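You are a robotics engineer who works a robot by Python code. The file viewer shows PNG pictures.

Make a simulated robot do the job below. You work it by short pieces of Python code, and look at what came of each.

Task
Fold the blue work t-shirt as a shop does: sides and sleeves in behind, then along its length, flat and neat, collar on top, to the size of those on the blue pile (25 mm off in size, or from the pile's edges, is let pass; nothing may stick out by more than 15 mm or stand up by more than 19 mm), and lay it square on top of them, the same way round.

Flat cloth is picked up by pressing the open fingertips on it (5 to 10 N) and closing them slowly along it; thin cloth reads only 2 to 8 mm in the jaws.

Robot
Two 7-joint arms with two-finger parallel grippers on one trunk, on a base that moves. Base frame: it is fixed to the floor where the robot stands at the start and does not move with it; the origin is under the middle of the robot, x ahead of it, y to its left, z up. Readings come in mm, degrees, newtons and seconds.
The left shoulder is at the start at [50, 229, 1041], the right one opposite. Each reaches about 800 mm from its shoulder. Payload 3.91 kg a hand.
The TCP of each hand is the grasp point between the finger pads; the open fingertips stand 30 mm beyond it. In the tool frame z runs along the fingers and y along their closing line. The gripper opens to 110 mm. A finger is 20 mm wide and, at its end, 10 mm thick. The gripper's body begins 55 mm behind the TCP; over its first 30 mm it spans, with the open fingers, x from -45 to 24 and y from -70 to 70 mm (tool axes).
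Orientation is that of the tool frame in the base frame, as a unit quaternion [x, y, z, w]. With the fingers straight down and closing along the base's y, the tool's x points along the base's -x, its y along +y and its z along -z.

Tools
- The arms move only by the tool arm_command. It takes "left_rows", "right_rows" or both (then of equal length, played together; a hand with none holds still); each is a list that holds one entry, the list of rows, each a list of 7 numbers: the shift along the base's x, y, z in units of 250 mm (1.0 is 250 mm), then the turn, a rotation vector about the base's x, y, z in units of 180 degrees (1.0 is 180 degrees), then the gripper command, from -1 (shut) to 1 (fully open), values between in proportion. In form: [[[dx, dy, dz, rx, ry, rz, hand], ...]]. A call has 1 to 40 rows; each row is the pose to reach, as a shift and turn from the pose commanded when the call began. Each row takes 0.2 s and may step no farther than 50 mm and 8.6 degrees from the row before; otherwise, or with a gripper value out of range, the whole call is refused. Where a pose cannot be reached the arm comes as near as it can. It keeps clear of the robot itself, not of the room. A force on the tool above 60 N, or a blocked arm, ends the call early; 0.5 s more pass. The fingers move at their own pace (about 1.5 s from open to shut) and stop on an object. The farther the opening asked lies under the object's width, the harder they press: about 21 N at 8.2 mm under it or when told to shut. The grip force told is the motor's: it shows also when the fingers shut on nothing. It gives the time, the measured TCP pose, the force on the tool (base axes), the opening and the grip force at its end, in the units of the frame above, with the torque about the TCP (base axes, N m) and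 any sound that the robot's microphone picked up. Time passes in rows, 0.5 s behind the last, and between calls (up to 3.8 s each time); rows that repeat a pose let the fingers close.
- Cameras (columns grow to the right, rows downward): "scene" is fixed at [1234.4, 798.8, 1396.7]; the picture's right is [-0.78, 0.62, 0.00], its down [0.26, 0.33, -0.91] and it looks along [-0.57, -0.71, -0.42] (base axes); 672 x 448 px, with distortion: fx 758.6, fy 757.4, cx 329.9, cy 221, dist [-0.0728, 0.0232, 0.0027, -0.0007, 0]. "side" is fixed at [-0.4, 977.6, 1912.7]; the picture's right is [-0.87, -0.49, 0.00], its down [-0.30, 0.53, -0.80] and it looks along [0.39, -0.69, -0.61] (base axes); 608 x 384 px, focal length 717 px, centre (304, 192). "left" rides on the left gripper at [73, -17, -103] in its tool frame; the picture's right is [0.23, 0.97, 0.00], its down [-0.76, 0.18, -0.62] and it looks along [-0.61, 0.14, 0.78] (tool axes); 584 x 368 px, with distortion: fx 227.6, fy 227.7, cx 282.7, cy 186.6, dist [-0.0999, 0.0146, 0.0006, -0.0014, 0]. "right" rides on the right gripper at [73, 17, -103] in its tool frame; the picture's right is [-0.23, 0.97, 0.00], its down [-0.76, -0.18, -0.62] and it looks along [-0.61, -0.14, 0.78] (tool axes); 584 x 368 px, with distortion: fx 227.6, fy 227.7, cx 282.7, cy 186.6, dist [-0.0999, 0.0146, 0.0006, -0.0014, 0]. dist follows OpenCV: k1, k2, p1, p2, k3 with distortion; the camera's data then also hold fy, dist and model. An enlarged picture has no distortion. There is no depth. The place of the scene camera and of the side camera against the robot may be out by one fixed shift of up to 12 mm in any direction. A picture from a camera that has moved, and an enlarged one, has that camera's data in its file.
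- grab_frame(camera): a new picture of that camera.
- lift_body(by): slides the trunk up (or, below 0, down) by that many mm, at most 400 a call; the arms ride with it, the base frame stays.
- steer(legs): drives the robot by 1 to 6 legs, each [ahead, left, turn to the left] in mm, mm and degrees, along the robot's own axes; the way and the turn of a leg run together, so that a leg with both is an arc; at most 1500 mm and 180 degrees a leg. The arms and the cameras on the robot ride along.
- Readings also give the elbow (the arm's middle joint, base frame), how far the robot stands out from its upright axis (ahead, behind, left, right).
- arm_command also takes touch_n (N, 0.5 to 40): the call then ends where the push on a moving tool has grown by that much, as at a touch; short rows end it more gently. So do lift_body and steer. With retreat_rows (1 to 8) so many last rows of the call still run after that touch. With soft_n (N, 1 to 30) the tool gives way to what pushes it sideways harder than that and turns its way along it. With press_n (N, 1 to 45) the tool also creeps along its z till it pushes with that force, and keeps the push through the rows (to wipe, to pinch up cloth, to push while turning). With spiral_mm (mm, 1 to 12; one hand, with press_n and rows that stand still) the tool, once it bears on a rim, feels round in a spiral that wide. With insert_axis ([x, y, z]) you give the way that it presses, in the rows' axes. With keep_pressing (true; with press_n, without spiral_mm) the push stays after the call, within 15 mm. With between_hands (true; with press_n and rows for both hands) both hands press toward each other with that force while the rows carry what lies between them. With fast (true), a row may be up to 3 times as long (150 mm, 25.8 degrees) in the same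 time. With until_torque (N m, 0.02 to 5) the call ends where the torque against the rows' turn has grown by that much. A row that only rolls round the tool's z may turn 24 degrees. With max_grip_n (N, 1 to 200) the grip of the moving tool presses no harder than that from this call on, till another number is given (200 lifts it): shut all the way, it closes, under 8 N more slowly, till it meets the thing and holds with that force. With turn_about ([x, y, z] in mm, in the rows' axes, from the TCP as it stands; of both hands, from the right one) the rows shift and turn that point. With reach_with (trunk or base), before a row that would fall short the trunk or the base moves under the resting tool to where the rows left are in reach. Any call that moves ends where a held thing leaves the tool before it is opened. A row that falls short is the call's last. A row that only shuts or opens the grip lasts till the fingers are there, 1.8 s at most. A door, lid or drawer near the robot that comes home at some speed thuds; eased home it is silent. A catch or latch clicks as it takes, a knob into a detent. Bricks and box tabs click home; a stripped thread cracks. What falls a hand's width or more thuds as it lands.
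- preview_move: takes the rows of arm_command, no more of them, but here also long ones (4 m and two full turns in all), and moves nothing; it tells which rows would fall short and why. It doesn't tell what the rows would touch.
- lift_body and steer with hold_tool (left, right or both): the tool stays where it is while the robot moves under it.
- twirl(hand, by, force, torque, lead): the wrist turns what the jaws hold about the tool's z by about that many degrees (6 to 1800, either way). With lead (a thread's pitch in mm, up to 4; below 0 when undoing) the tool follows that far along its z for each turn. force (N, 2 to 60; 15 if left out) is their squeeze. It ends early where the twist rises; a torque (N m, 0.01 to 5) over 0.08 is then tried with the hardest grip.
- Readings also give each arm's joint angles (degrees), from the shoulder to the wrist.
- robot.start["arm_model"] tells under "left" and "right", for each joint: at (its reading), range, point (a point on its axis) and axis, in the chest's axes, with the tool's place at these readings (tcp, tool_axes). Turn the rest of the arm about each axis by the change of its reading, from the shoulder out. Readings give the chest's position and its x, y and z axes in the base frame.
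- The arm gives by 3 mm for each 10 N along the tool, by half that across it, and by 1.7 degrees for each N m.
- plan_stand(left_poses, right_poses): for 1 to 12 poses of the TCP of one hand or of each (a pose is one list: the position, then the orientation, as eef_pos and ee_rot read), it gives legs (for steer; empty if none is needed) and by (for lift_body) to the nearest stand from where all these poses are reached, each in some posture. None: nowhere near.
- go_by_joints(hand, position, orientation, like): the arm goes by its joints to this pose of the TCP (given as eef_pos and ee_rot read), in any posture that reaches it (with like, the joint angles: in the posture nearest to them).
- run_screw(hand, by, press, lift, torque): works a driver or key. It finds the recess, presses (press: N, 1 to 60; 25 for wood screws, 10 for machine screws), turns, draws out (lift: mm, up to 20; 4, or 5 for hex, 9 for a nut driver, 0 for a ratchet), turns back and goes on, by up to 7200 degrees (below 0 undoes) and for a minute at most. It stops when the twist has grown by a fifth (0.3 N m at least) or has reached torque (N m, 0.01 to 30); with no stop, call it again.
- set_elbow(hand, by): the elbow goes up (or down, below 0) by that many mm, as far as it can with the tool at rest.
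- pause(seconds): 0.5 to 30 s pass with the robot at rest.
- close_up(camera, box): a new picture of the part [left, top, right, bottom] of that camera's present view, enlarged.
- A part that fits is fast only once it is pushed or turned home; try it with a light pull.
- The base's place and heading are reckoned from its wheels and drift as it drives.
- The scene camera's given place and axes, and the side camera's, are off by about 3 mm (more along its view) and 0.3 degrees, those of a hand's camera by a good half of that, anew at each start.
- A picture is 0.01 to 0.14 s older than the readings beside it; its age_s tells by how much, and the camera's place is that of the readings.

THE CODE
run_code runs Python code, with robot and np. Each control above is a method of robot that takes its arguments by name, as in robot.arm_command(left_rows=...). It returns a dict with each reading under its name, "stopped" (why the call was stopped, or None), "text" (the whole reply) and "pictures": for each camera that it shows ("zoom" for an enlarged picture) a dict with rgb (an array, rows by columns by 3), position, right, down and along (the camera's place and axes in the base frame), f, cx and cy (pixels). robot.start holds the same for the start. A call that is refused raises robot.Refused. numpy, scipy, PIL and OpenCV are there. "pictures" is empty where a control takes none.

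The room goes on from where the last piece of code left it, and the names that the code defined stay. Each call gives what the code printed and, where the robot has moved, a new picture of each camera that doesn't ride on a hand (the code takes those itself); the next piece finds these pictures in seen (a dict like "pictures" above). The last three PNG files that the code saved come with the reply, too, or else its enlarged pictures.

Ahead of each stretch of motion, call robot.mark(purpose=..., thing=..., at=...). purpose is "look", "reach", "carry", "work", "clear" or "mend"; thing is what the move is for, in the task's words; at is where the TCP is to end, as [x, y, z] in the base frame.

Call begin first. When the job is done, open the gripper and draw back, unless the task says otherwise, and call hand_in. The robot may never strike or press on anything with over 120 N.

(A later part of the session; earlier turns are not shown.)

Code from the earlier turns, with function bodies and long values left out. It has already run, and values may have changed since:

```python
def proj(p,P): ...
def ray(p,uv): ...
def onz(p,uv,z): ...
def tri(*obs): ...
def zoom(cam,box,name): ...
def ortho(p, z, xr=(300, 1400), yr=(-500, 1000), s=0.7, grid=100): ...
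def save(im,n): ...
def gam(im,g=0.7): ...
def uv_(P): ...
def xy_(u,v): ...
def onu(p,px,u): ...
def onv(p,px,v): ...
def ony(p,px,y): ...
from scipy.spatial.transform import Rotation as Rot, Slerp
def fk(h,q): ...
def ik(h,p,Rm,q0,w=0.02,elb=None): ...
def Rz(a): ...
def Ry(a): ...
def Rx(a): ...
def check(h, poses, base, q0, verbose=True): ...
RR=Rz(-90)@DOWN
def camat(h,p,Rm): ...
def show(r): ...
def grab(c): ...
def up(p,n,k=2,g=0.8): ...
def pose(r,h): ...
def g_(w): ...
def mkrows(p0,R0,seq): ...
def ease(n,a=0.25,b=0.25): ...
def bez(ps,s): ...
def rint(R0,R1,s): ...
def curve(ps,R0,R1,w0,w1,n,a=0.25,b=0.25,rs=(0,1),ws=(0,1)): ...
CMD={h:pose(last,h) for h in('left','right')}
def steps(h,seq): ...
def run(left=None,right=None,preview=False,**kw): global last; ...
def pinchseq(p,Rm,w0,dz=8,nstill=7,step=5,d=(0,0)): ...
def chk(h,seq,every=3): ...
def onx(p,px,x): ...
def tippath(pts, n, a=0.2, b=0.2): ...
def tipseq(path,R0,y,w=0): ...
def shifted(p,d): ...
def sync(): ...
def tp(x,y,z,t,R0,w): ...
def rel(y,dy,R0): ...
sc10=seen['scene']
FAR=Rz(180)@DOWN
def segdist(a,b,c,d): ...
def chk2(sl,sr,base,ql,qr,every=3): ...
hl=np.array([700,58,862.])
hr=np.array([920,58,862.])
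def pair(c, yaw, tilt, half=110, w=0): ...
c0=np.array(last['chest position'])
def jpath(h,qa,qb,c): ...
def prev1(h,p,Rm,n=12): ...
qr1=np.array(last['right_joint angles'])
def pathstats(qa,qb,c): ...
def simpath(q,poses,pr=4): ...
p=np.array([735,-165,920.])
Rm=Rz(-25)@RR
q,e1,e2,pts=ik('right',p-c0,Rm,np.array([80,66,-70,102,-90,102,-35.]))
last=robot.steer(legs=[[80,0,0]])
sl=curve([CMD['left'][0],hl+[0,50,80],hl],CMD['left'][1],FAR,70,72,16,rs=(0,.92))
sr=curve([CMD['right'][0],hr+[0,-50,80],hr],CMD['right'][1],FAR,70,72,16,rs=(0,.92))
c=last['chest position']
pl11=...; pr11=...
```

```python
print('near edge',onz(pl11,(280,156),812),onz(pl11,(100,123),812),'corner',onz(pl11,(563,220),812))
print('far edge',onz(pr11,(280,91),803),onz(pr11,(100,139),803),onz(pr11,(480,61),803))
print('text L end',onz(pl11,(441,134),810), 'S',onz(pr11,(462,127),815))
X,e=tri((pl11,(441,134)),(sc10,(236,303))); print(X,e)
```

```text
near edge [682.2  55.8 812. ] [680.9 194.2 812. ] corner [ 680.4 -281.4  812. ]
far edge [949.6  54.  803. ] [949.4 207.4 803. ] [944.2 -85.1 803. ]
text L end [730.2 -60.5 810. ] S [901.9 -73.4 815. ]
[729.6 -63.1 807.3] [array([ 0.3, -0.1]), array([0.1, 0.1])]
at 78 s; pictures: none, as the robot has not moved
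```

```python
def P7(a): return [float(x) for x in a[0]]+[float(x) for x in Rot.from_matrix(a[1]).as_quat()]
bx0=np.array(last['robot x, y, heading'])
for tilt in(0,20,30,40,50,60):
    a,b=pair(list(xy_(1022,662))+[860],-10.9,tilt)
    r=robot.plan_stand(left_poses=[P7(a)],right_poses=[P7(b)])
    s=''
    if r.get('legs'):
        pos=bx0[:2].copy(); th=bx0[2]
        for f,l,t in r['legs']:
            pos+=(Rz(th+t/2)@np.array([f,l,0]))[:2]*(np.sinc(np.radians(t)/2/np.pi)); th+=t
        s=(uv_(pos),th+10.9)
    print(tilt,r['text'].replace('\n',' '),s)
```

```text
0 legs: [[750.0, 900.0, 0.0], [0.0, 0.0, -60.0]] by: 0.0 (array([1521.1,  435.5]), np.float64(-49.4))
20 legs: [[750.0, 900.0, 0.0], [0.0, 0.0, -60.0]] by: 0.0 (array([1521.1,  435.5]), np.float64(-49.4))
30 legs: [[750.0, 900.0, 0.0], [0.0, 0.0, -60.0]] by: 0.0 (array([1521.1,  435.5]), np.float64(-49.4))
40 legs: [[750.0, 900.0, 0.0], [0.0, 0.0, -60.0]] by: 0.0 (array([1521.1,  435.5]), np.float64(-49.4))
50 legs: None by: None 
60 legs: [[750.0, 900.0, 0.0], [0.0, 0.0, -90.0]] by: 0.0 (array([1521.1,  435.5]), np.float64(-79.39999999999999))
at 78 s; pictures: scene, side
```

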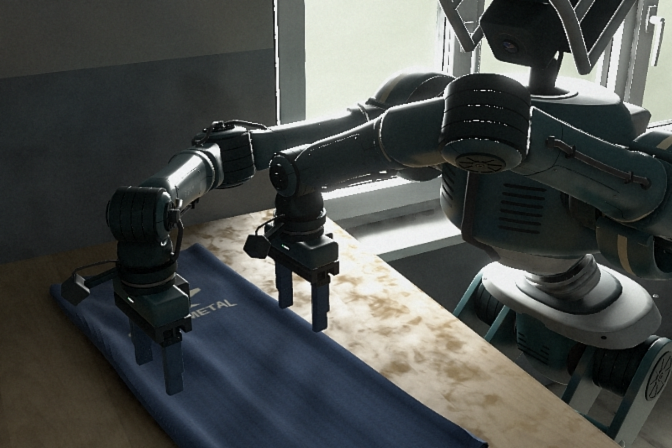

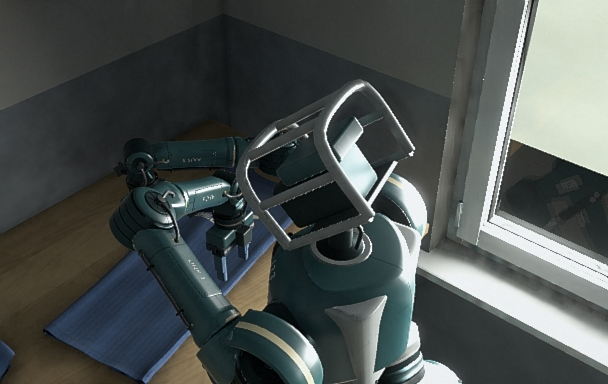

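```python
def pinch2(p,Rm,d):
    p0=np.array(p,float); d=np.r_[d,0]; pe=p0+d+[0,0,-14]
    return [(p0+d*.6+[0,0,-8],Rm,70),(pe,Rm,70)]+[(pe,Rm,70)]*7+[(pe,Rm,w) for w in(63,56,49,42,35,28,0,0,0)]
robot.mark(purpose='reach',thing='blue work t-shirt',at=[702,58,834])
r=run(pinch2(CMD['left'][0],FAR,(3,0)),pinch2(CMD['right'][0],FAR,(4,0)),press_n=8)
pl12=grab('left'); pr12=grab('right'); up(pl12,'l.png'); up(pr12,'r.png')
z=zoom('scene',[40,220,382,448],'z3.png'); save(gam(z['rgb'],0.5),'z3.png')
```

```text
left max step (np.float64(8.2), np.float64(0.0)); right max step (np.float64(8.4), np.float64(0.0)); 
time 83.8 | stopped None | left_eef_pos [702.6, 57.4, 834.7] | right_eef_pos [923.8, 59.0, 832.4] | left_contact_force [0.3, 1.0, 8.7] | right_contact_force [1.2, -0.2, 8.3] | left_grip_width 9.0 | right_grip_width 8.6 | left_finger_force 21.1 | right_finger_force 17.5 | left_joint angles [116.2, -13.9, -117.5, 87.8, -59.4, 60.5, 87.5] | right_joint angles [82.5, 20.6, -79.9, 65.8, -99.6, 93.8, 43.6] | robot x, y, heading [352.6, 186.2, -0.3] | chest position [350.0, 186.6, 1039.8] | 
elbows uv [ 692.1  152.  1162.9] [ 247.5  260.  1005.1]
  + left_mean force [0.28, 0.28, 6.94]
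  + right_mean force [0.23, -0.76, 6.87]
  + left joints allow a turn about the tool's z of [260.0, -80.0]
  + right joints allow a turn about the tool's z of [130.0, -210.0]
  + stops so far 1
at 84 s; pictures: scene, side, l.png, r.png, z3.png
```

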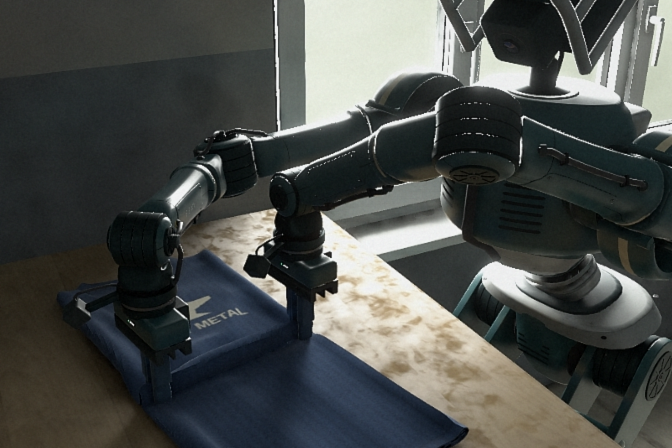

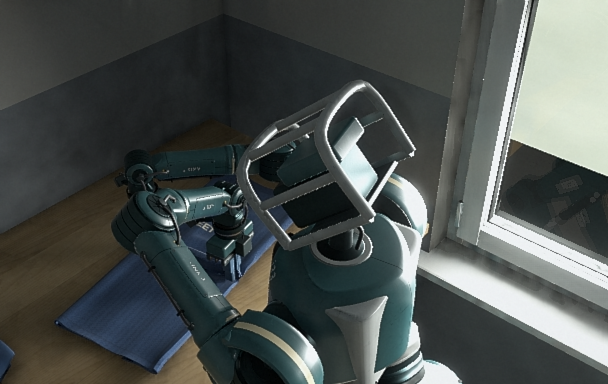

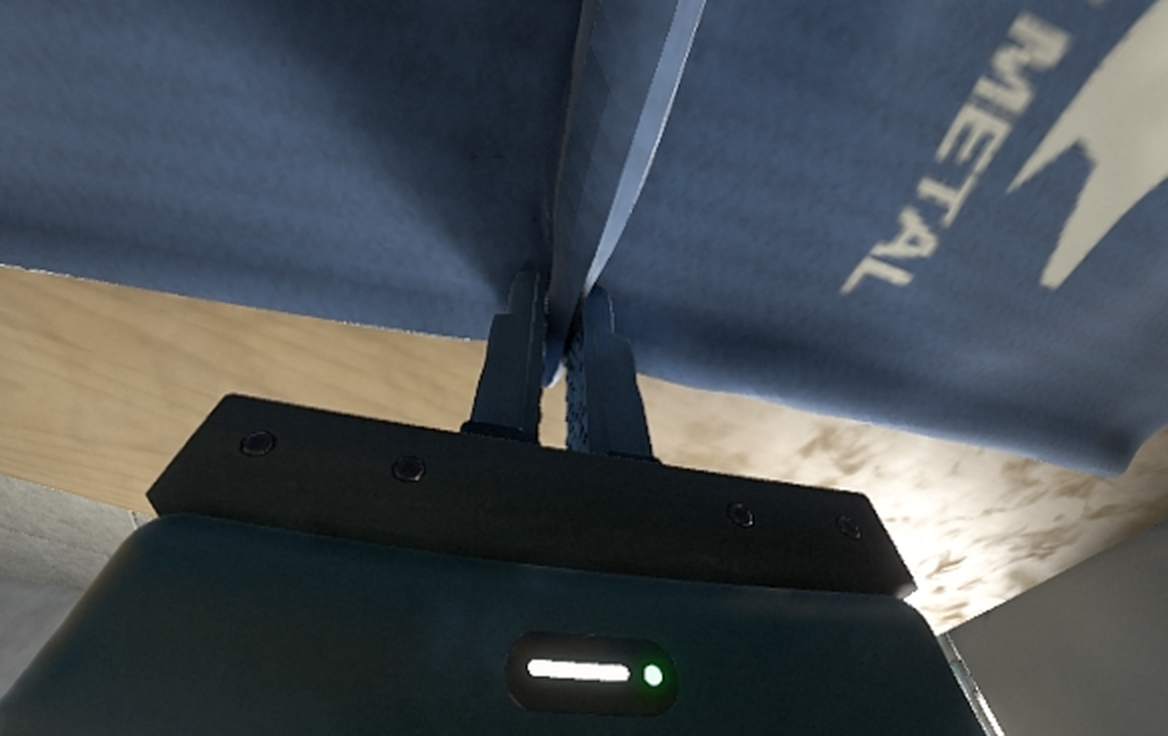

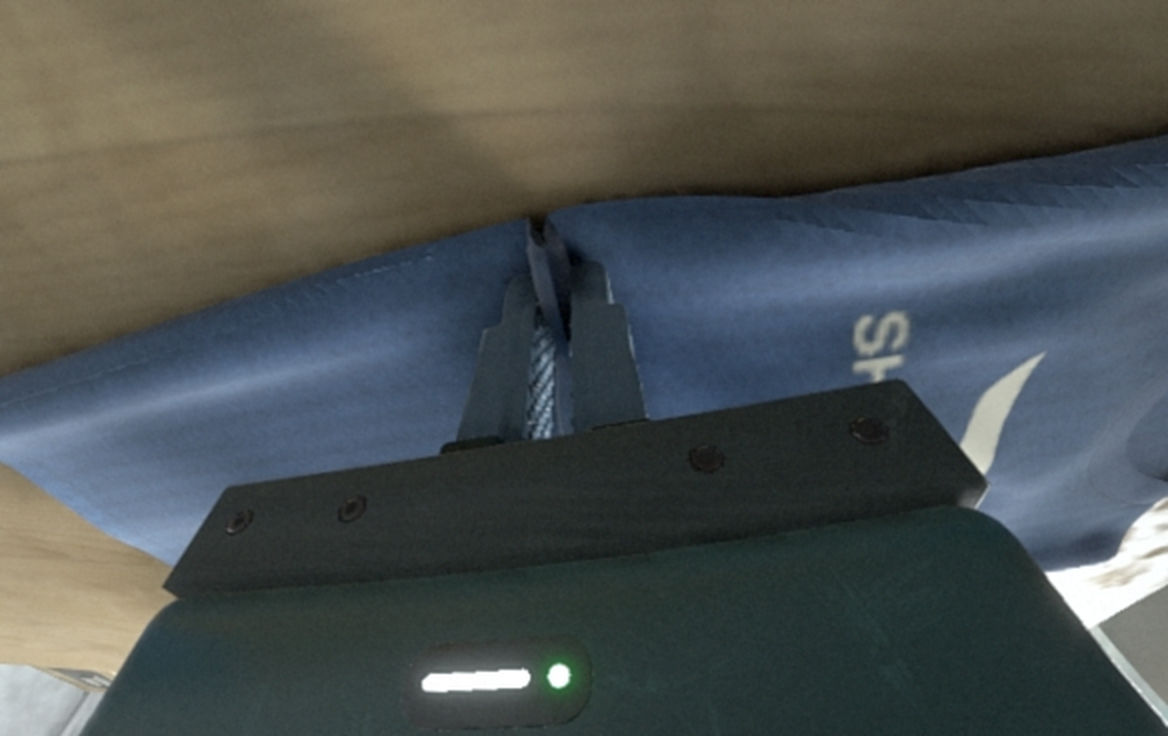

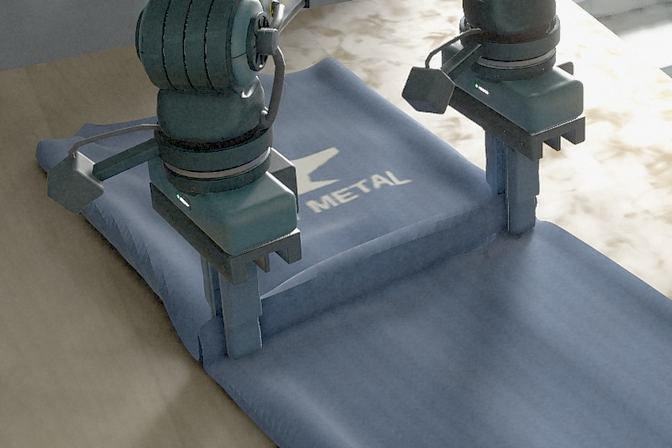

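```python
TH=-10.9
def laypath(n=10,phi0=0,phi1=4,v0=285,v1=665,z0=1205,z1=862):
    return [pair(list(xy_(1022,v0+(v1-v0)*s))+[z0+(z1-z0)*s],TH,phi0+(phi1-phi0)*s) for s in np.linspace(0,1,n)]
def evalstand(ua,va,th,cz,lean=0,verbose=False,**kw):
    b=xy_(ua,va); Rb=Rz(th+TH); c=np.array([b[0],b[1],cz])
    ql=np.array([135,-5,-105,85,-48,85,80.]); qr=np.array([112,25,-90,70,-75,105,50.])
    worst=0; ev=-1e9; dm=0; log=[]
    for a,bb in laypath(**kw):
        ql,e1,r1,A=ik('left',Rb.T@(a[0]-c),Rb.T@a[1],ql); qr,e2,r2,B=ik('right',Rb.T@(bb[0]-c),Rb.T@bb[1],qr)
        worst=max(worst,e1+r1,e2+r2); el=uv_(Rb@A[3]+c); ev=max(ev,el[1]); d=(np.linalg.norm(A[5]-A[1]),np.linalg.norm(B[5]-B[1])); dm=max(dm,*d)
        if verbose: print('  L',(Rb.T@(a[0]-c)).round(),ql.round(),'elb',el.round(),'R',(Rb.T@(bb[0]-c)).round(),qr.round(),np.round(d))
    return 'err %.0f elbow v %.0f dmax %.0f'%(worst,ev,dm)
for th,ua,va in[(-30,1465,290),(-35,1460,290),(-40,1455,300),(-45,1450,310),(-40,1455,330),(-35,1460,320)]:
    for cz in(1190,1240):
        print(th,ua,va,cz,evalstand(ua,va,th,cz))
print(evalstand(1455,300,-40,1190,verbose=True))
```

```text
-30 1465 290 1190 err 56 elbow v 667 dmax 556
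-30 1465 290 1240 err 60 elbow v 662 dmax 568
-35 1460 290 1190 err 42 elbow v 682 dmax 570
-35 1460 290 1240 err 45 elbow v 681 dmax 581
-40 1455 300 1190 err 32 elbow v 701 dmax 578
-40 1455 300 1240 err 34 elbow v 708 dmax 590
-45 1450 310 1190 err 23 elbow v 729 dmax 588
-45 1450 310 1240 err 24 elbow v 731 dmax 599
-40 1455 330 1190 err 46 elbow v 729 dmax 555
-40 1455 330 1240 err 49 elbow v 732 dmax 567
-35 1460 320 1190 err 63 elbow v 712 dmax 546
-35 1460 320 1240 err 91 elbow v 710 dmax 536
  L [ 196. -257.   45.] [148. -22. -90.  72. -32.  79.  42.] elb [1398.  511. 1426.] R [ 338. -426.   45.] [ 169.   72. -139.  101.  -65.  114.   74.] [517. 420.]
  L [ 228. -230.    7.] [138. -22. -90.  74. -43.  82.  44.] elb [1373.  540. 1397.] R [ 370. -399.    7.] [ 162.   69. -140.  103.  -65.  104.   77.] [512. 412.]
  L [ 260. -203.  -31.] [134. -22. -96.  76. -45.  81.  42.] elb [1364.  554. 1382.] R [ 402. -372.  -31.] [ 153.   64. -140.  103.  -65.   94.   79.] [507. 410.]
  L [ 293. -176.  -69.] [ 130.  -18. -101.   82.  -49.   76.   40.] elb [1367.  584. 1372.] R [ 434. -345.  -69.] [ 145.   58. -139.  102.  -65.   85.   81.] [488. 417.]
  L [ 325. -149. -107.] [ 126.  -14. -107.   86.  -52.   72.   38.] elb [1369.  611. 1358.] R [ 466. -318. -107.] [ 136.   52. -138.   98.  -64.   77.   82.] [475. 430.]
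  L [ 357. -122. -146.] [ 122.  -11. -112.   88.  -56.   68.   36.] elb [1372.  634. 1342.] R [ 498. -291. -146.] [ 127.   45. -136.   93.  -64.   70.   83.] [468. 450.]
  L [ 389.  -95. -184.] [ 118.   -8. -118.   88.  -60.   65.   32.] elb [1374.  655. 1322.] R [ 531. -264. -184.] [ 119.   38. -135.   85.  -63.   65.   83.] [468. 476.]
  L [ 421.  -68. -222.] [ 113.   -6. -123.   86.  -64.   61.   28.] elb [1376.  673. 1299.] R [ 563. -237. -222.] [ 111.   31. -133.   76.  -62.   62.   82.] [475. 506.]
  L [ 453.  -41. -260.] [ 108.   -4. -127.   82.  -67.   59.   24.] elb [1378.  688. 1273.] R [ 595. -210. -260.] [ 102.   23. -131.   63.  -61.   61.   79.] [487. 541.]
  L [ 486.  -14. -298.] [ 102.   -2. -130.   76.  -69.   57.   18.] elb [1380.  701. 1243.] R [ 627. -183. -298.] [  93.   14. -128.   45.  -58.   63.   73.] [506. 578.]
err 32 elbow v 701 dmax 578
at 84 s; pictures: none, as the robot has not moved
```

```python
for th,ua,va in[(-35,1460,280),(-40,1455,280),(-40,1455,300),(-45,1450,290)]:
    for cz in(1140,1190):
        print(th,ua,va,cz,evalstand(ua,va,th,cz,phi0=-28,phi1=6))
print(evalstand(1457,285,-38,1160,verbose=True,phi0=-28,phi1=6))
```

```text
-35 1460 280 1140 err 56 elbow v 644 dmax 564
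-35 1460 280 1190 err 43 elbow v 660 dmax 572
-40 1455 280 1140 err 29 elbow v 702 dmax 581
-40 1455 280 1190 err 13 elbow v 698 dmax 588
-40 1455 300 1140 err 38 elbow v 715 dmax 565
-40 1455 300 1190 err 23 elbow v 711 dmax 573
-45 1450 290 1140 err 14 elbow v 730 dmax 590
-45 1450 290 1190 err 0 elbow v 725 dmax 598
  L [ 211. -247.   71.] [125. -21. -77.  65. -39.  83.  42.] elb [1364.  565. 1326.] R [ 347. -421.   71.] [ 162.   51. -146.   94.  -62.  114.   72.] [537. 444.]
  L [ 243. -223.   34.] [122. -17. -82.  71. -42.  82.  40.] elb [1371.  593. 1317.] R [ 379. -396.   34.] [ 155.   47. -146.   91.  -59.  114.   73.] [520. 458.]
  L [ 275. -198.   -3.] [119. -13. -87.  76. -45.  81.  37.] elb [1378.  617. 1306.] R [ 410. -371.   -3.] [ 148.   45. -144.   90.  -58.  106.   76.] [506. 460.]
  L [ 307. -173.  -41.] [117.  -9. -91.  79. -49.  80.  35.] elb [1385.  636. 1295.] R [ 442. -346.  -41.] [ 142.   42. -142.   88.  -57.   97.   78.] [495. 465.]
  L [ 338. -148.  -78.] [114.  -6. -96.  82. -54.  78.  32.] elb [1392.  653. 1284.] R [ 474. -321.  -78.] [ 135.   39. -141.   86.  -57.   90.   79.] [488. 474.]
  L [ 370. -123. -116.] [ 112.   -4. -101.   83.  -58.   76.   29.] elb [1398.  666. 1271.] R [ 506. -297. -116.] [ 128.   36. -139.   82.  -57.   82.   80.] [484. 487.]
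  L [ 402.  -98. -154.] [ 109.   -2. -106.   83.  -63.   74.   26.] elb [1401.  677. 1257.] R [ 537. -272. -154.] [ 121.   32. -137.   77.  -57.   76.   80.] [485. 504.]
  L [ 434.  -74. -192.] [ 107.   -1. -111.   81.  -68.   72.   23.] elb [1403.  686. 1241.] R [ 569. -247. -192.] [ 113.   27. -135.   70.  -57.   70.   79.] [490. 523.]
  L [ 465.  -49. -230.] [ 103.   -1. -116.   78.  -72.   69.   21.] elb [1403.  692. 1224.] R [ 601. -222. -230.] [ 106.   22. -133.   61.  -56.   65.   78.] [499. 546.]
  L [ 497.  -24. -268.] [ 100.   -1. -120.   74.  -77.   66.   18.] elb [1402.  695. 1203.] R [ 633. -197. -268.] [  97.   16. -131.   48.  -55.   62.   74.] [513. 573.]
err 36 elbow v 695 dmax 573
at 84 s; pictures: none, as the robot has not moved
```

```python
def pair2(c,yaw,tl,tr,half=110.5,w=0):
    return pair(c,yaw,tl,half,w)[0],pair(c,yaw,tr,half,w)[1]
def laypath(n=10,phi0=-28,phi1=4,v0=290,v1=665,z0=1200,z1=862,pr0=0):
    return [pair2(list(xy_(1022,v0+(v1-v0)*s))+[z0+(z1-z0)*s],TH,phi0+(phi1-phi0)*s,pr0+(phi1-pr0)*s) for s in np.linspace(0,1,n)]
for th,ua,va in[(-33,1462,270),(-35,1460,275),(-38,1457,280),(-40,1455,285)]:
    for cz in(1160,1200,1240):
        print(th,ua,va,cz,evalstand(ua,va,th,cz))
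print(evalstand(1457,280,-38,1200,verbose=True))
```

```text
-33 1462 270 1160 err 35 elbow v 637 dmax 574
-33 1462 270 1200 err 25 elbow v 640 dmax 581
-33 1462 270 1240 err 16 elbow v 642 dmax 591
-35 1460 275 1160 err 22 elbow v 674 dmax 577
-35 1460 275 1200 err 12 elbow v 672 dmax 584
-35 1460 275 1240 err 3 elbow v 667 dmax 593
-38 1457 280 1160 err 1 elbow v 695 dmax 583
-38 1457 280 1200 err 0 elbow v 691 dmax 590
-38 1457 280 1240 err 0 elbow v 685 dmax 599
-40 1455 285 1160 err 0 elbow v 708 dmax 586
-40 1455 285 1200 err 0 elbow v 704 dmax 593
-40 1455 285 1240 err 0 elbow v 697 dmax 602
  L [ 219. -241.   26.] [120. -19. -81.  72. -42.  78.  42.] elb [1362.  582. 1347.] R [ 344. -424.   30.] [ 162.   74. -132.  102.  -68.  114.   78.] [517. 416.]
  L [ 250. -216.  -10.] [117. -15. -85.  77. -45.  77.  40.] elb [1369.  607. 1336.] R [ 376. -398.   -8.] [ 155.   71. -134.  103.  -68.  104.   80.] [503. 410.]
  L [ 282. -192.  -47.] [115. -11. -90.  80. -49.  76.  37.] elb [1377.  627. 1326.] R [ 409. -373.  -45.] [ 147.   66. -134.  103.  -68.   94.   82.] [492. 412.]
  L [ 313. -167.  -84.] [112.  -8. -95.  83. -53.  75.  34.] elb [1384.  644. 1314.] R [ 442. -347.  -83.] [ 139.   60. -134.  101.  -68.   85.   83.] [484. 421.]
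  L [ 345. -143. -121.] [ 110.   -5. -100.   84.  -57.   74.   31.] elb [1390.  659. 1302.] R [ 474. -322. -120.] [ 131.   53. -133.   96.  -68.   77.   84.] [481. 436.]
  L [ 376. -118. -158.] [ 108.   -3. -105.   84.  -61.   72.   28.] elb [1395.  670. 1288.] R [ 507. -296. -158.] [ 122.   46. -132.   90.  -67.   71.   85.] [481. 458.]
  L [ 407.  -93. -196.] [ 105.   -2. -109.   82.  -65.   70.   25.] elb [1399.  679. 1274.] R [ 540. -271. -195.] [ 115.   39. -131.   83.  -66.   67.   84.] [486. 485.]
  L [ 439.  -69. -233.] [ 102.   -1. -114.   80.  -70.   68.   22.] elb [1401.  686. 1257.] R [ 572. -245. -233.] [ 107.   32. -129.   72.  -65.   64.   82.] [494. 516.]
  L [ 470.  -44. -270.] [  99.   -1. -118.   75.  -74.   66.   18.] elb [1401.  690. 1238.] R [ 605. -220. -271.] [  98.   23. -127.   59.  -63.   63.   79.] [507. 552.]
  L [ 502.  -20. -308.] [  95.   -1. -122.   69.  -77.   63.   15.] elb [1399.  691. 1215.] R [ 638. -194. -308.] [  89.   13. -124.   38.  -61.   65.   71.] [524. 590.]
err 0 elbow v 691 dmax 590
at 84 s; pictures: none, as the robot has not moved
```

```python
robot.mark(purpose='work',thing='blue work t-shirt',at=[702,58,1222])
last=robot.lift_body(by=150); show(last); sync()
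if last['stopped'] is None and min(last['left_finger_force'],last['right_finger_force'])>10:
    tl=np.array([701,58,1222.]); tr=np.array([925,58,1222.])
    sl=curve([CMD['left'][0],tl],CMD['left'][1],FAR,0,0,14); sr=curve([CMD['right'][0],tr],CMD['right'][1],FAR,0,0,14)
    if 'every row' in run(sl,sr,preview=True): run(sl,sr)
pl13=grab('left'); pr13=grab('right'); up(pl13,'l.png'); up(pr13,'r.png')
```

```text
time 86.2 | stopped None | left_eef_pos [703.2, 57.8, 980.0] | right_eef_pos [923.6, 58.0, 976.3] | left_contact_force [0.5, -0.3, -0.8] | right_contact_force [-0.3, -0.7, -0.5] | left_grip_width 7.7 | right_grip_width 8.2 | left_finger_force 18.7 | right_finger_force 16.4 | left_joint angles [115.6, -13.9, -117.8, 87.9, -60.0, 60.2, 87.8] | right_joint angles [82.0, 20.6, -80.1, 65.7, -99.8, 93.5, 43.6] | robot x, y, heading [352.6, 186.2, -0.3] | chest position [351.2, 186.2, 1190.6] | 
elbows uv [ 692.3  152.9 1310. ] [ 247.6  260.  1153.1]
  + stops so far 1
left max step (np.float64(22.9), np.float64(0.0)); right max step (np.float64(23.2), np.float64(0.0)); every row is in reach
left max step (np.float64(22.9), np.float64(0.0)); right max step (np.float64(23.2), np.float64(0.0)); 
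time 89.6 | stopped None | left_eef_pos [701.2, 58.9, 1223.1] | right_eef_pos [925.4, 57.8, 1223.1] | left_contact_force [0.5, 0.1, -1.0] | right_contact_force [-0.3, -0.4, -0.9] | left_grip_width 7.7 | right_grip_width 8.2 | left_finger_force 18.6 | right_finger_force 17.1 | left_joint angles [133.3, -8.5, -98.5, 72.5, -44.8, 90.5, 77.7] | right_joint angles [112.4, 11.7, -88.5, 44.8, -78.4, 109.7, 35.4] | robot x, y, heading [352.6, 186.2, -0.3] | chest position [351.0, 186.2, 1190.9] | 
elbows uv [ 709.8  100.5 1397. ] [ 292.1  241.2 1309.1]
  + left joints allow a turn about the tool's z of [40.0, -110.0]
  + right joints allow a turn about the tool's z of [140.0, -200.0]
  + stops so far 1
at 90 s; pictures: scene, side, l.png, r.png
```

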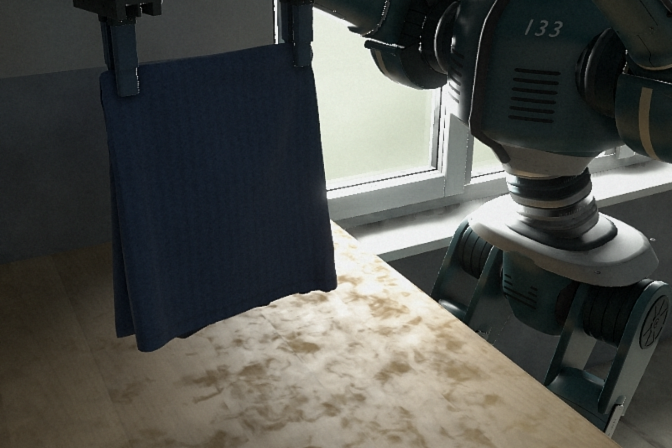

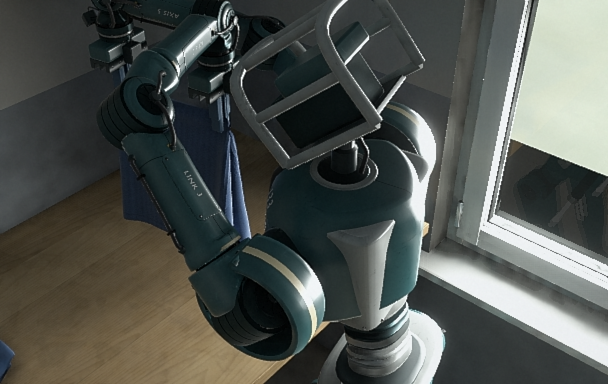

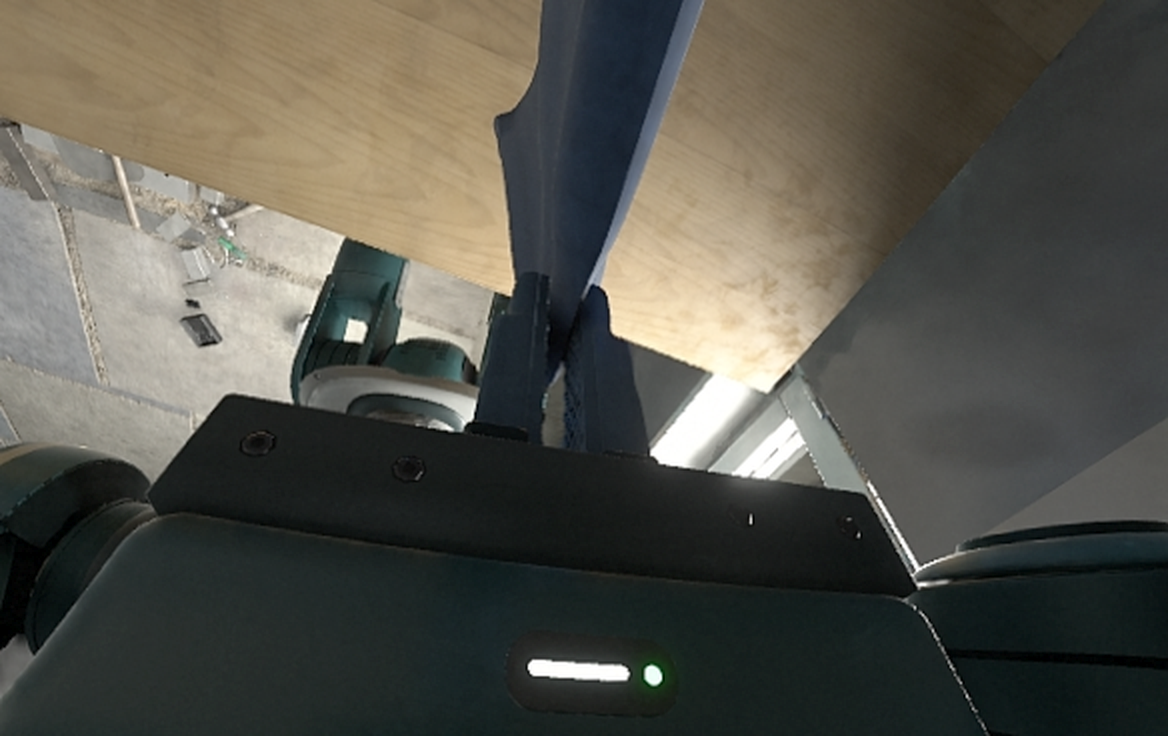

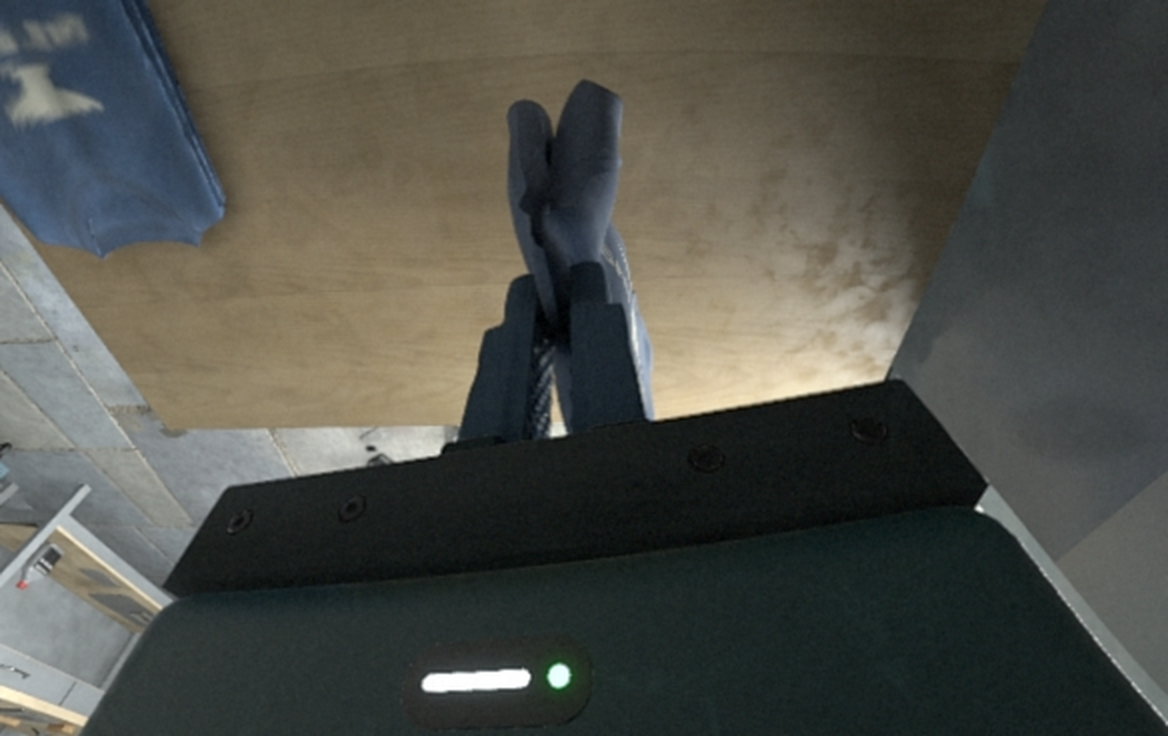

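```python
sc13=seen['scene']; sd13=seen['side']
z=zoom('scene',[70,40,370,370],'z1.png'); save(gam(z['rgb'],0.45),'z1.png')
zp13=zoom('right',[0,0,140,140],'z2.png'); save(gam(ortho(zp13,822,xr=(860,1260),yr=(380,820),s=2,grid=50)),'o1.png')
z=zoom('right',[220,25,340,165],'z3.png'); save(gam(z['rgb'],0.6),'z3.png')
for n,obs in dict(hemfar=[(sc13,(143,351)),(sd13,(125,219)),(pr13,(262,51))],hemnear=[(sc13,(333,290)),(pl13,(250,59))],shfar=[(sc13,(118,337)),(pr13,(293,40))]).items():
    X,e=tri(*obs); print(n,X,e)
```

```text
hemfar [954.2  93.4 896.3] [array([-4.2,  2.4]), array([ 2.9, -1. ]), array([-3.3,  1.7])]
hemnear [694.  118.9 897.7] [array([-3.5,  0.8]), array([-1.8,  2.1])]
shfar [956.6  33.5 887.9] [array([-2.1,  0.6]), array([-0.1,  1.6])]
at 91 s; pictures: z2.png, o1.png, z3.png
```

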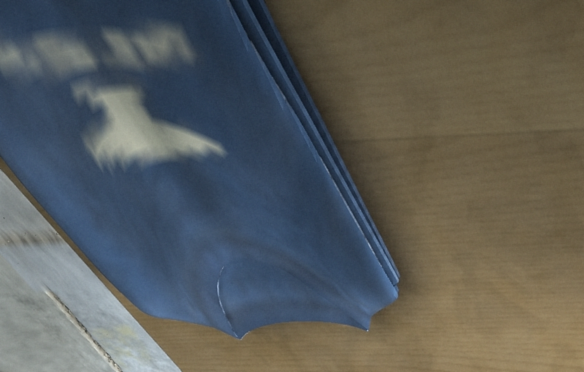

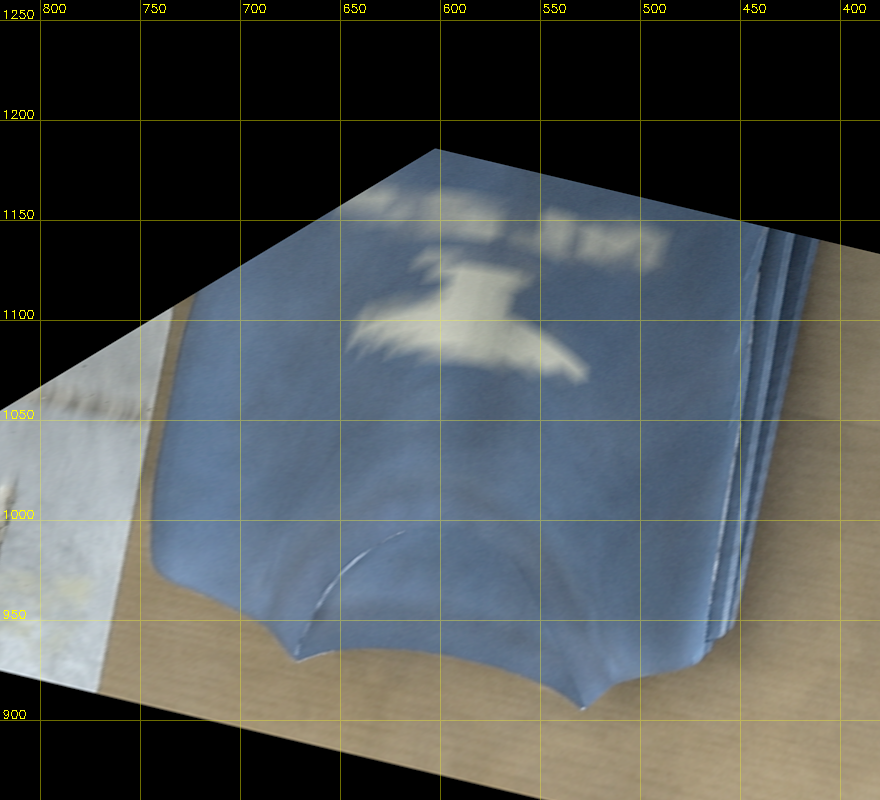

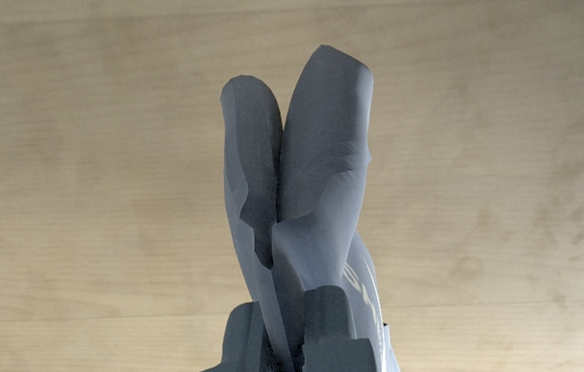

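```python
PA=-9.3; C0=np.array([917.5,599.5]); 
def PF(s,l=0): return C0+(Rz(PA)@np.array([s,l,0]))[:2]   # s along the pile from its neck points
HALF=112
def lay(pts,n,a=.2,b=.2):
    return [pair2(list(PF(s,l))+[z],PA,tl,tr,HALF) for s,l,z,tl,tr in tippath(pts,n,a,b)]
def stand(u,v,th,cz=1191): b=xy_(u,v); return (b[0],b[1],th+TH,cz)
def rel2world(a,frm,to):
    R=Rz(to[2]-frm[2]); return (R@(a[0]-np.array([frm[0],frm[1],0]))+np.array([to[0],to[1],0]),R@a[1],a[2])
def chk3(seq,base,ql,qr,every=3):
    Rb=Rz(base[2]); c=np.array([base[0],base[1],base[3]])
    for i,(a,b) in enumerate(seq):
        ql,e1,r1,A=ik('left',Rb.T@(a[0]-c),Rb.T@a[1],ql); qr,e2,r2,B=ik('right',Rb.T@(b[0]-c),Rb.T@b[1],qr)
        if i%every==every-1 or i==len(seq)-1:
            print('  L',(Rb.T@(a[0]-c)).round(),ql.round(),'e%.0f'%(e1+r1),'elb',uv_(Rb@A[3]+c).round(),'R',(Rb.T@(b[0]-c)).round(),qr.round(),'e%.0f'%(e2+r2),np.round([np.linalg.norm(A[5]-A[1]),np.linalg.norm(B[5]-B[1])]))
    return ql,qr
c=last['chest position']; NOW=(c[0],c[1],-0.3,c[2])
S1=stand(1475,110,-35); S2=stand(1468,300,-31)
start=pair2(list(PF(-65))+[1193],PA,0,0,HALF)
carry=[rel2world(a,S1,NOW) for a in start]; print([a[0].round() for a in carry])
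m0=(CMD['left'][0]+CMD['right'][0])/2-[0,0,30]; m1=(carry[0][0]+carry[1][0])/2-[0,0,30]; y1=PA-S1[2]+NOW[2]
seq=[pair2(m0+(m1-m0)*s,90+(y1-90)*s,0,0,HALF) for s in ease(14)]
ql,qr=chk3(seq,NOW,np.array(last['left_joint angles']),np.array(last['right_joint angles']),5)
A=lay([(-65,0,1193,0,0),(-40,0,1135,0,0),(10,0,1105,0,0),(130,0,1003,0,0)],12)
ql,qr=chk3(A,S1,ql,qr,4)
for s in np.linspace(0,1,5)[1:]: ql,qr=chk3([A[-1]],tuple(np.array(S1)*(1-s)+np.array(S2)*s),ql,qr)
B=lay([(130,0,1003,0,0),(283,0,875,0,0),(328,0,858,0,0)],9)
ql,qr=chk3(B,S2,ql,qr,3)
run([a for a,b in seq],[b for a,b in seq],preview=True)
```

```text
[array([ 686.,  -12., 1223.]), array([ 818., -193., 1223.])]
  L [ 337. -144.   31.] [132. -11. -95.  71. -47.  92.  65.] e0 elb [ 695.  105. 1390.] R [ 551. -207.   31.] [113.  27. -89.  60. -77. 110.  52.] e0 [520. 549.]
  L [ 332. -177.   32.] [129. -18. -91.  63. -51.  95.  40.] e0 elb [ 662.  111. 1373.] R [ 499. -326.   32.] [116.  47. -90.  74. -77. 113.  71.] e0 [542. 510.]
  L [ 336. -197.   32.] [128. -22. -90.  55. -53.  98.  27.] e0 elb [ 639.  111. 1362.] R [ 469. -376.   32.] [120.  56. -93.  79. -77. 114.  79.] e0 [559. 497.]
  L [ 367. -174.  -37.] [121. -17. -96.  65. -57.  89.  27.] e0 elb [1400.  425. 1337.] R [ 500. -354.  -37.] [112.  54. -95.  80. -79. 105.  81.] e0 [535. 492.]
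  L [ 444. -116. -101.] [ 112.   -9. -103.   67.  -63.   84.   18.] e0 elb [1417.  476. 1301.] R [ 578. -296. -101.] [103.  38. -97.  64. -81.  96.  79.] e0 [531. 539.]
  L [ 492.  -80. -158.] [ 105.   -6. -108.   63.  -67.   80.   11.] e0 elb [1423.  497. 1266.] R [ 626. -260. -158.] [ 96.  25. -98.  46. -82.  90.  73.] e0 [541. 578.]
  L [ 451. -114. -158.] [ 107.   -9. -107.   68.  -67.   79.   18.] e0 elb [1416.  531. 1273.] R [ 581. -296. -158.] [ 98.  39. -98.  65. -83.  90.  80.] e0 [528. 536.]
  L [ 408. -146. -158.] [ 108.  -13. -106.   71.  -66.   78.   24.] e0 elb [1407.  562. 1279.] R [ 535. -331. -158.] [ 99.  50. -99.  79. -84.  90.  84.] e0 [519. 497.]
  L [ 364. -177. -158.] [ 109.  -18. -104.   73.  -66.   77.   29.] e0 elb [1395.  588. 1283.] R [ 488. -364. -158.] [101.  61. -99.  90. -85.  90.  85.] e0 [514. 459.]
  L [ 319. -206. -158.] [105. -22. -97.  73. -73.  82.  36.] e0 elb [1382.  622. 1260.] R [ 440. -395. -158.] [102.  72. -99.  99. -86.  92.  85.] e0 [513. 425.]
  L [ 361. -179. -215.] [  99.  -18. -104.   73.  -77.   77.   31.] e0 elb [1392.  646. 1230.] R [ 482. -368. -215.] [  95.   62. -101.   91.  -88.   83.   86.] e0 [514. 455.]
  L [ 431. -135. -275.] [  92.  -13. -109.   66.  -80.   73.   20.] e0 elb [1410.  671. 1192.] R [ 551. -324. -275.] [  87.   45. -102.   72.  -87.   76.   84.] e0 [534. 517.]
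  L [ 486. -100. -303.] [  87.  -11. -111.   56.  -81.   72.    8.] e0 elb [1418.  679. 1169.] R [ 607. -288. -303.] [  83.   30. -101.   49.  -85.   75.   77.] e0 [558. 571.]
left max step (np.float64(8.2), np.float64(5.1)); right max step (np.float64(26.2), np.float64(5.1)); left hand would fall short: row 12, 13, 14 (row 12: the arm would meet the robot's body; short by 6.0 mm and 3.0 degrees; no clear posture reaches the last pose from here; it does with the base 0.0 mm ahead and -100.0 to the left; with reach_with the robot looks for a place from which the rows are in reach)
at 91 s; pictures: scene, side
```

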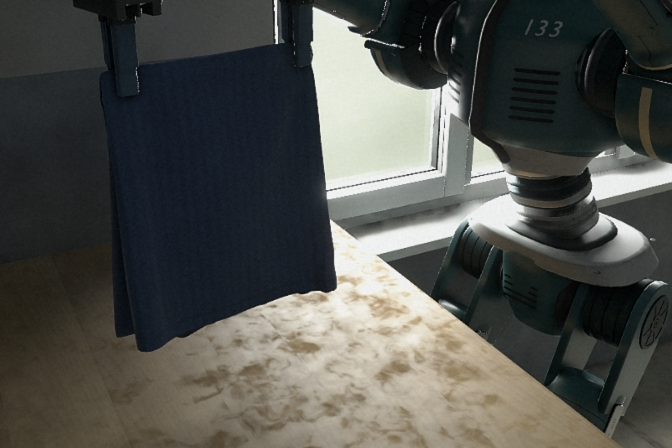

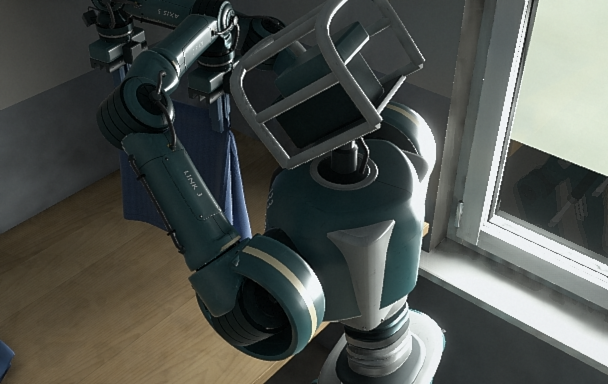

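```python
def trial(ua,va,th,drag=90,p0=-30,p1=5,verbose=True):
    S2=stand(ua,va,th); d=(Rz(PA)@np.array([drag,0,0])); S1=(S2[0]-d[0],S2[1]-d[1],S2[2],S2[3])
    A=lay([(-65,0,1193,p0,0),(-50,0,1140,p0*.9,0),(0,0,1085,p0*.7,0)],6,0,0)
    B=lay([(drag,0,1085,p0*.7,0),(290,0,880,p1*.6,p1*.7),(328,0,858,p1,p1)],12,0,0)
    st=[rel2world(a,S1,NOW) for a in pair2(list(PF(-65))+[1193],PA,p0,0,HALF)]
    m1=(st[0][0]+30*st[0][1][:,2]+st[1][0]+30*st[1][1][:,2])/2; y1=PA-S1[2]+NOW[2]
    T=[pair2(m0+(m1-m0)*s,90+(y1-90)*s,p0*s,0,HALF) for s in ease(14)]
    full=T+[tuple(rel2world(a,S1,NOW) for a in x) for x in A]+[tuple(rel2world(a,S2,NOW) for a in x) for x in B]
    print(ua,va,th,end=': '); run([a for a,b in full],[b for a,b in full],preview=True)
    if verbose:
        ql,qr=chk3(T,NOW,np.array(last['left_joint angles']),np.array(last['right_joint angles']),99)
        ql,qr=chk3(A,S1,ql,qr,99); chk3(B,S2,ql,qr,6)
    return T,S1,S2
for a in [(1462,290,-34),(1460,290,-36),(1458,285,-38)]: trial(*a)
```

```text
1462 290 -34: left max step (np.float64(27.6), np.float64(5.9)); right max step (np.float64(34.1), np.float64(5.2)); every row is in reach
  L [ 261. -231.   28.] [116. -18. -80.  66. -43.  84.  34.] e0 elb [ 670.  145. 1320.] R [ 379. -422.   32.] [ 145.   71. -116.   95.  -70.  114.   79.] e0 [533. 442.]
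  L [ 311. -196.  -78.] [109. -12. -92.  75. -52.  78.  31.] e0 elb [1392.  555. 1289.] R [ 432. -384.  -76.] [ 131.   67. -122.   99.  -74.   95.   82.] e0 [508. 428.]
  L [ 391. -138. -206.] [ 103.  -10. -109.   76.  -67.   71.   26.] e0 elb [1398.  662. 1255.] R [ 519. -322. -206.] [ 110.   49. -123.   85.  -75.   73.   85.] e0 [504. 475.]
  L [ 493.  -65. -303.] [  94.   -8. -121.   64.  -77.   65.   15.] e0 elb [1403.  678. 1202.] R [ 624. -247. -303.] [  89.   24. -118.   49.  -70.   64.   75.] e0 [538. 572.]
1460 290 -36: left max step (np.float64(27.6), np.float64(5.7)); right max step (np.float64(32.1), np.float64(5.0)); every row is in reach
  L [ 268. -220.   28.] [116. -15. -81.  69. -43.  83.  36.] e0 elb [ 684.  147. 1321.] R [ 393. -407.   32.] [ 138.   69. -109.   94.  -71.  114.   79.] e0 [526. 446.]
  L [ 316. -183.  -78.] [109. -10. -92.  78. -52.  77.  32.] e0 elb [1387.  563. 1291.] R [ 444. -367.  -76.] [ 125.   65. -114.   97.  -75.   96.   83.] e0 [500. 433.]
  L [ 395. -123. -206.] [ 104.   -7. -109.   79.  -67.   70.   28.] e0 elb [1393.  671. 1257.] R [ 529. -302. -206.] [ 105.   47. -116.   84.  -78.   75.   85.] e0 [495. 482.]
  L [ 494.  -46. -303.] [  95.   -5. -121.   68.  -77.   65.   17.] e0 elb [1400.  688. 1206.] R [ 631. -224. -303.] [  87.   21. -112.   45.  -74.   67.   74.] e0 [529. 579.]
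1458 285 -38: left max step (np.float64(27.6), np.float64(5.6)); right max step (np.float64(29.8), np.float64(4.8)); every row is in reach
  L [ 278. -206.   28.] [115. -12. -81.  72. -43.  82.  37.] e0 elb [ 701.  149. 1322.] R [ 409. -388.   32.] [ 131.   66. -102.   92.  -72.  114.   79.] e0 [518. 452.]
  L [ 325. -167.  -78.] [109.  -6. -93.  80. -53.  76.  33.] e0 elb [1384.  569. 1292.] R [ 460. -347.  -76.] [ 118.   61. -107.   95.  -76.   97.   83.] e0 [492. 441.]
  L [ 401. -104. -206.] [ 104.   -4. -109.   82.  -68.   70.   29.] e0 elb [1390.  677. 1258.] R [ 542. -279. -206.] [ 101.   44. -110.   81.  -80.   78.   85.] e0 [487. 491.]
  L [ 498.  -24. -303.] [  95.   -1. -121.   70.  -79.   64.   18.] e0 elb [1398.  694. 1208.] R [ 641. -197. -303.] [  84.   16. -106.   38.  -77.   70.   71.] e0 [522. 590.]
at 91 s; pictures: scene, side
```

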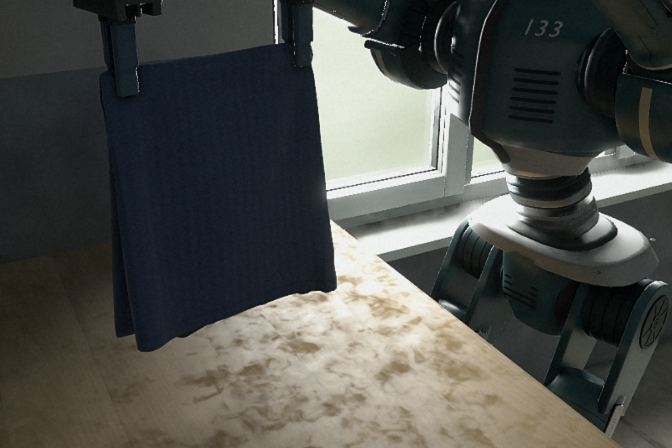

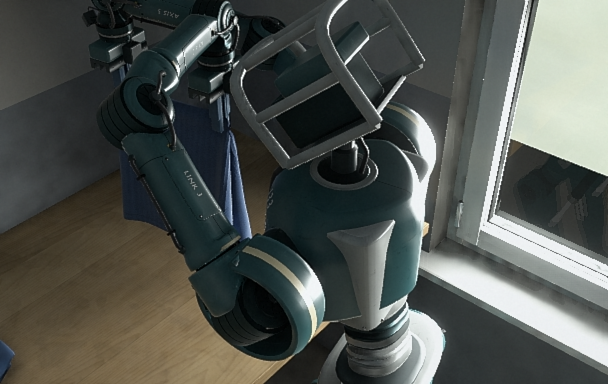

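```python
S2=stand(1462,290,-34); d=(Rz(PA)@np.array([90,0,0])); S1=(S2[0]-d[0],S2[1]-d[1],S2[2],S2[3])
P0=-24
st=[rel2world(a,S1,NOW) for a in pair2(list(PF(-35))+[1193],PA,P0,0,HALF)]
m1=(st[0][0]+30*st[0][1][:,2]+st[1][0]+30*st[1][1][:,2])/2; y1=PA-S1[2]+NOW[2]
T=[pair2(m0+(m1-m0)*s,90+(y1-90)*s,P0*s,0,HALF) for s in ease(16,.3,.3)]
def legs_to(wps,frm):
    out=[]; p=np.array(frm[:2],float); th=frm[2]
    for w in wps:
        dt=w[2]-th; v=(Rz(-(th+dt/2))@np.r_[np.array(w[:2])-p,0])[:2]/np.sinc(np.radians(dt)/2/np.pi)
        out.append([round(float(v[0]),1),round(float(v[1]),1),round(float(dt),2)]); p=np.array(w[:2]); th=w[2]
    return out
legs=legs_to([stand(1150,-280,-3),stand(1480,-120,-28),S1],NOW); print(legs,S1,uv_(S1[:2]))
sl=[a for a,b in T]; sr=[b for a,b in T]
if 'every row' in run(sl,sr,preview=True):
    robot.mark(purpose='carry',thing='blue work t-shirt',at=[float(x) for x in list(PF(328,HALF))+[888]])
    r=run(sl,sr)
    if r['stopped'] is None:
        last=robot.steer(legs=legs); show(last); sync()
pl14=grab('left'); pr14=grab('right'); up(pl14,'l.png'); up(pr14,'r.png')
```

```text
[[-99.0, 661.4, -13.6], [66.5, 363.6, -25.0], [285.0, 147.3, -6.0]] (np.float64(864.3959383088568), np.float64(1066.3354293375792), -44.9, 1191) [1459.5  200. ]
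left max step (np.float64(10.4), np.float64(5.3)); right max step (np.float64(29.6), np.float64(4.9)); every row is in reach
left max step (np.float64(10.4), np.float64(5.3)); right max step (np.float64(29.6), np.float64(4.9)); 
time 94.9 | stopped None | left_eef_pos [633.2, -30.4, 1220.9] | right_eef_pos [752.9, -221.0, 1223.9] | left_contact_force [-0.2, -0.1, -1.0] | right_contact_force [-0.2, -0.1, -0.9] | left_grip_width 7.5 | right_grip_width 8.1 | left_finger_force 18.0 | right_finger_force 16.4 | left_joint angles [118.1, -17.0, -81.8, 64.0, -44.7, 88.4, 32.2] | right_joint angles [133.2, 67.5, -104.2, 91.9, -72.3, 114.7, 80.7] | robot x, y, heading [352.6, 186.2, -0.3] | chest position [351.0, 186.1, 1190.6] | 
elbows uv [ 671.6  139.4 1329.8] [  27.5  106.6 1281. ]
  + left joints allow a turn about the tool's z of [210.0, -160.0]
  + right joints allow a turn about the tool's z of [90.0, -250.0]
  + stops so far 1
time 101.6 | stopped stopped in leg 1: the robot was blocked (the scanner: something stands in the base's way); the commanded pose is now the measured one | left_eef_pos [593.1, 157.0, 1220.9] | right_eef_pos [696.8, -41.6, 1224.0] | left_contact_force [0.1, 0.3, -0.5] | right_contact_force [0.0, -0.3, -0.6] | left_grip_width 7.5 | right_grip_width 7.9 | left_finger_force 18.5 | right_finger_force 16.2 | left_joint angles [118.1, -17.0, -81.8, 64.0, -44.7, 88.4, 32.2] | right_joint angles [133.2, 67.5, -104.1, 91.9, -72.2, 114.7, 81.2] | robot x, y, heading [324.5, 393.8, -4.7] | chest position [328.8, 395.4, 1190.8] | 
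elbows uv [ 850.5   91.8 1330. ] [ 211.1    6.2 1281. ]
  + stops so far 2
  + stopped in leg 1 the robot was blocked (the scanner: something stands in the base's way); the commanded pose is now the measured one
at 102 s; pictures: scene, side, l.png, r.png
```

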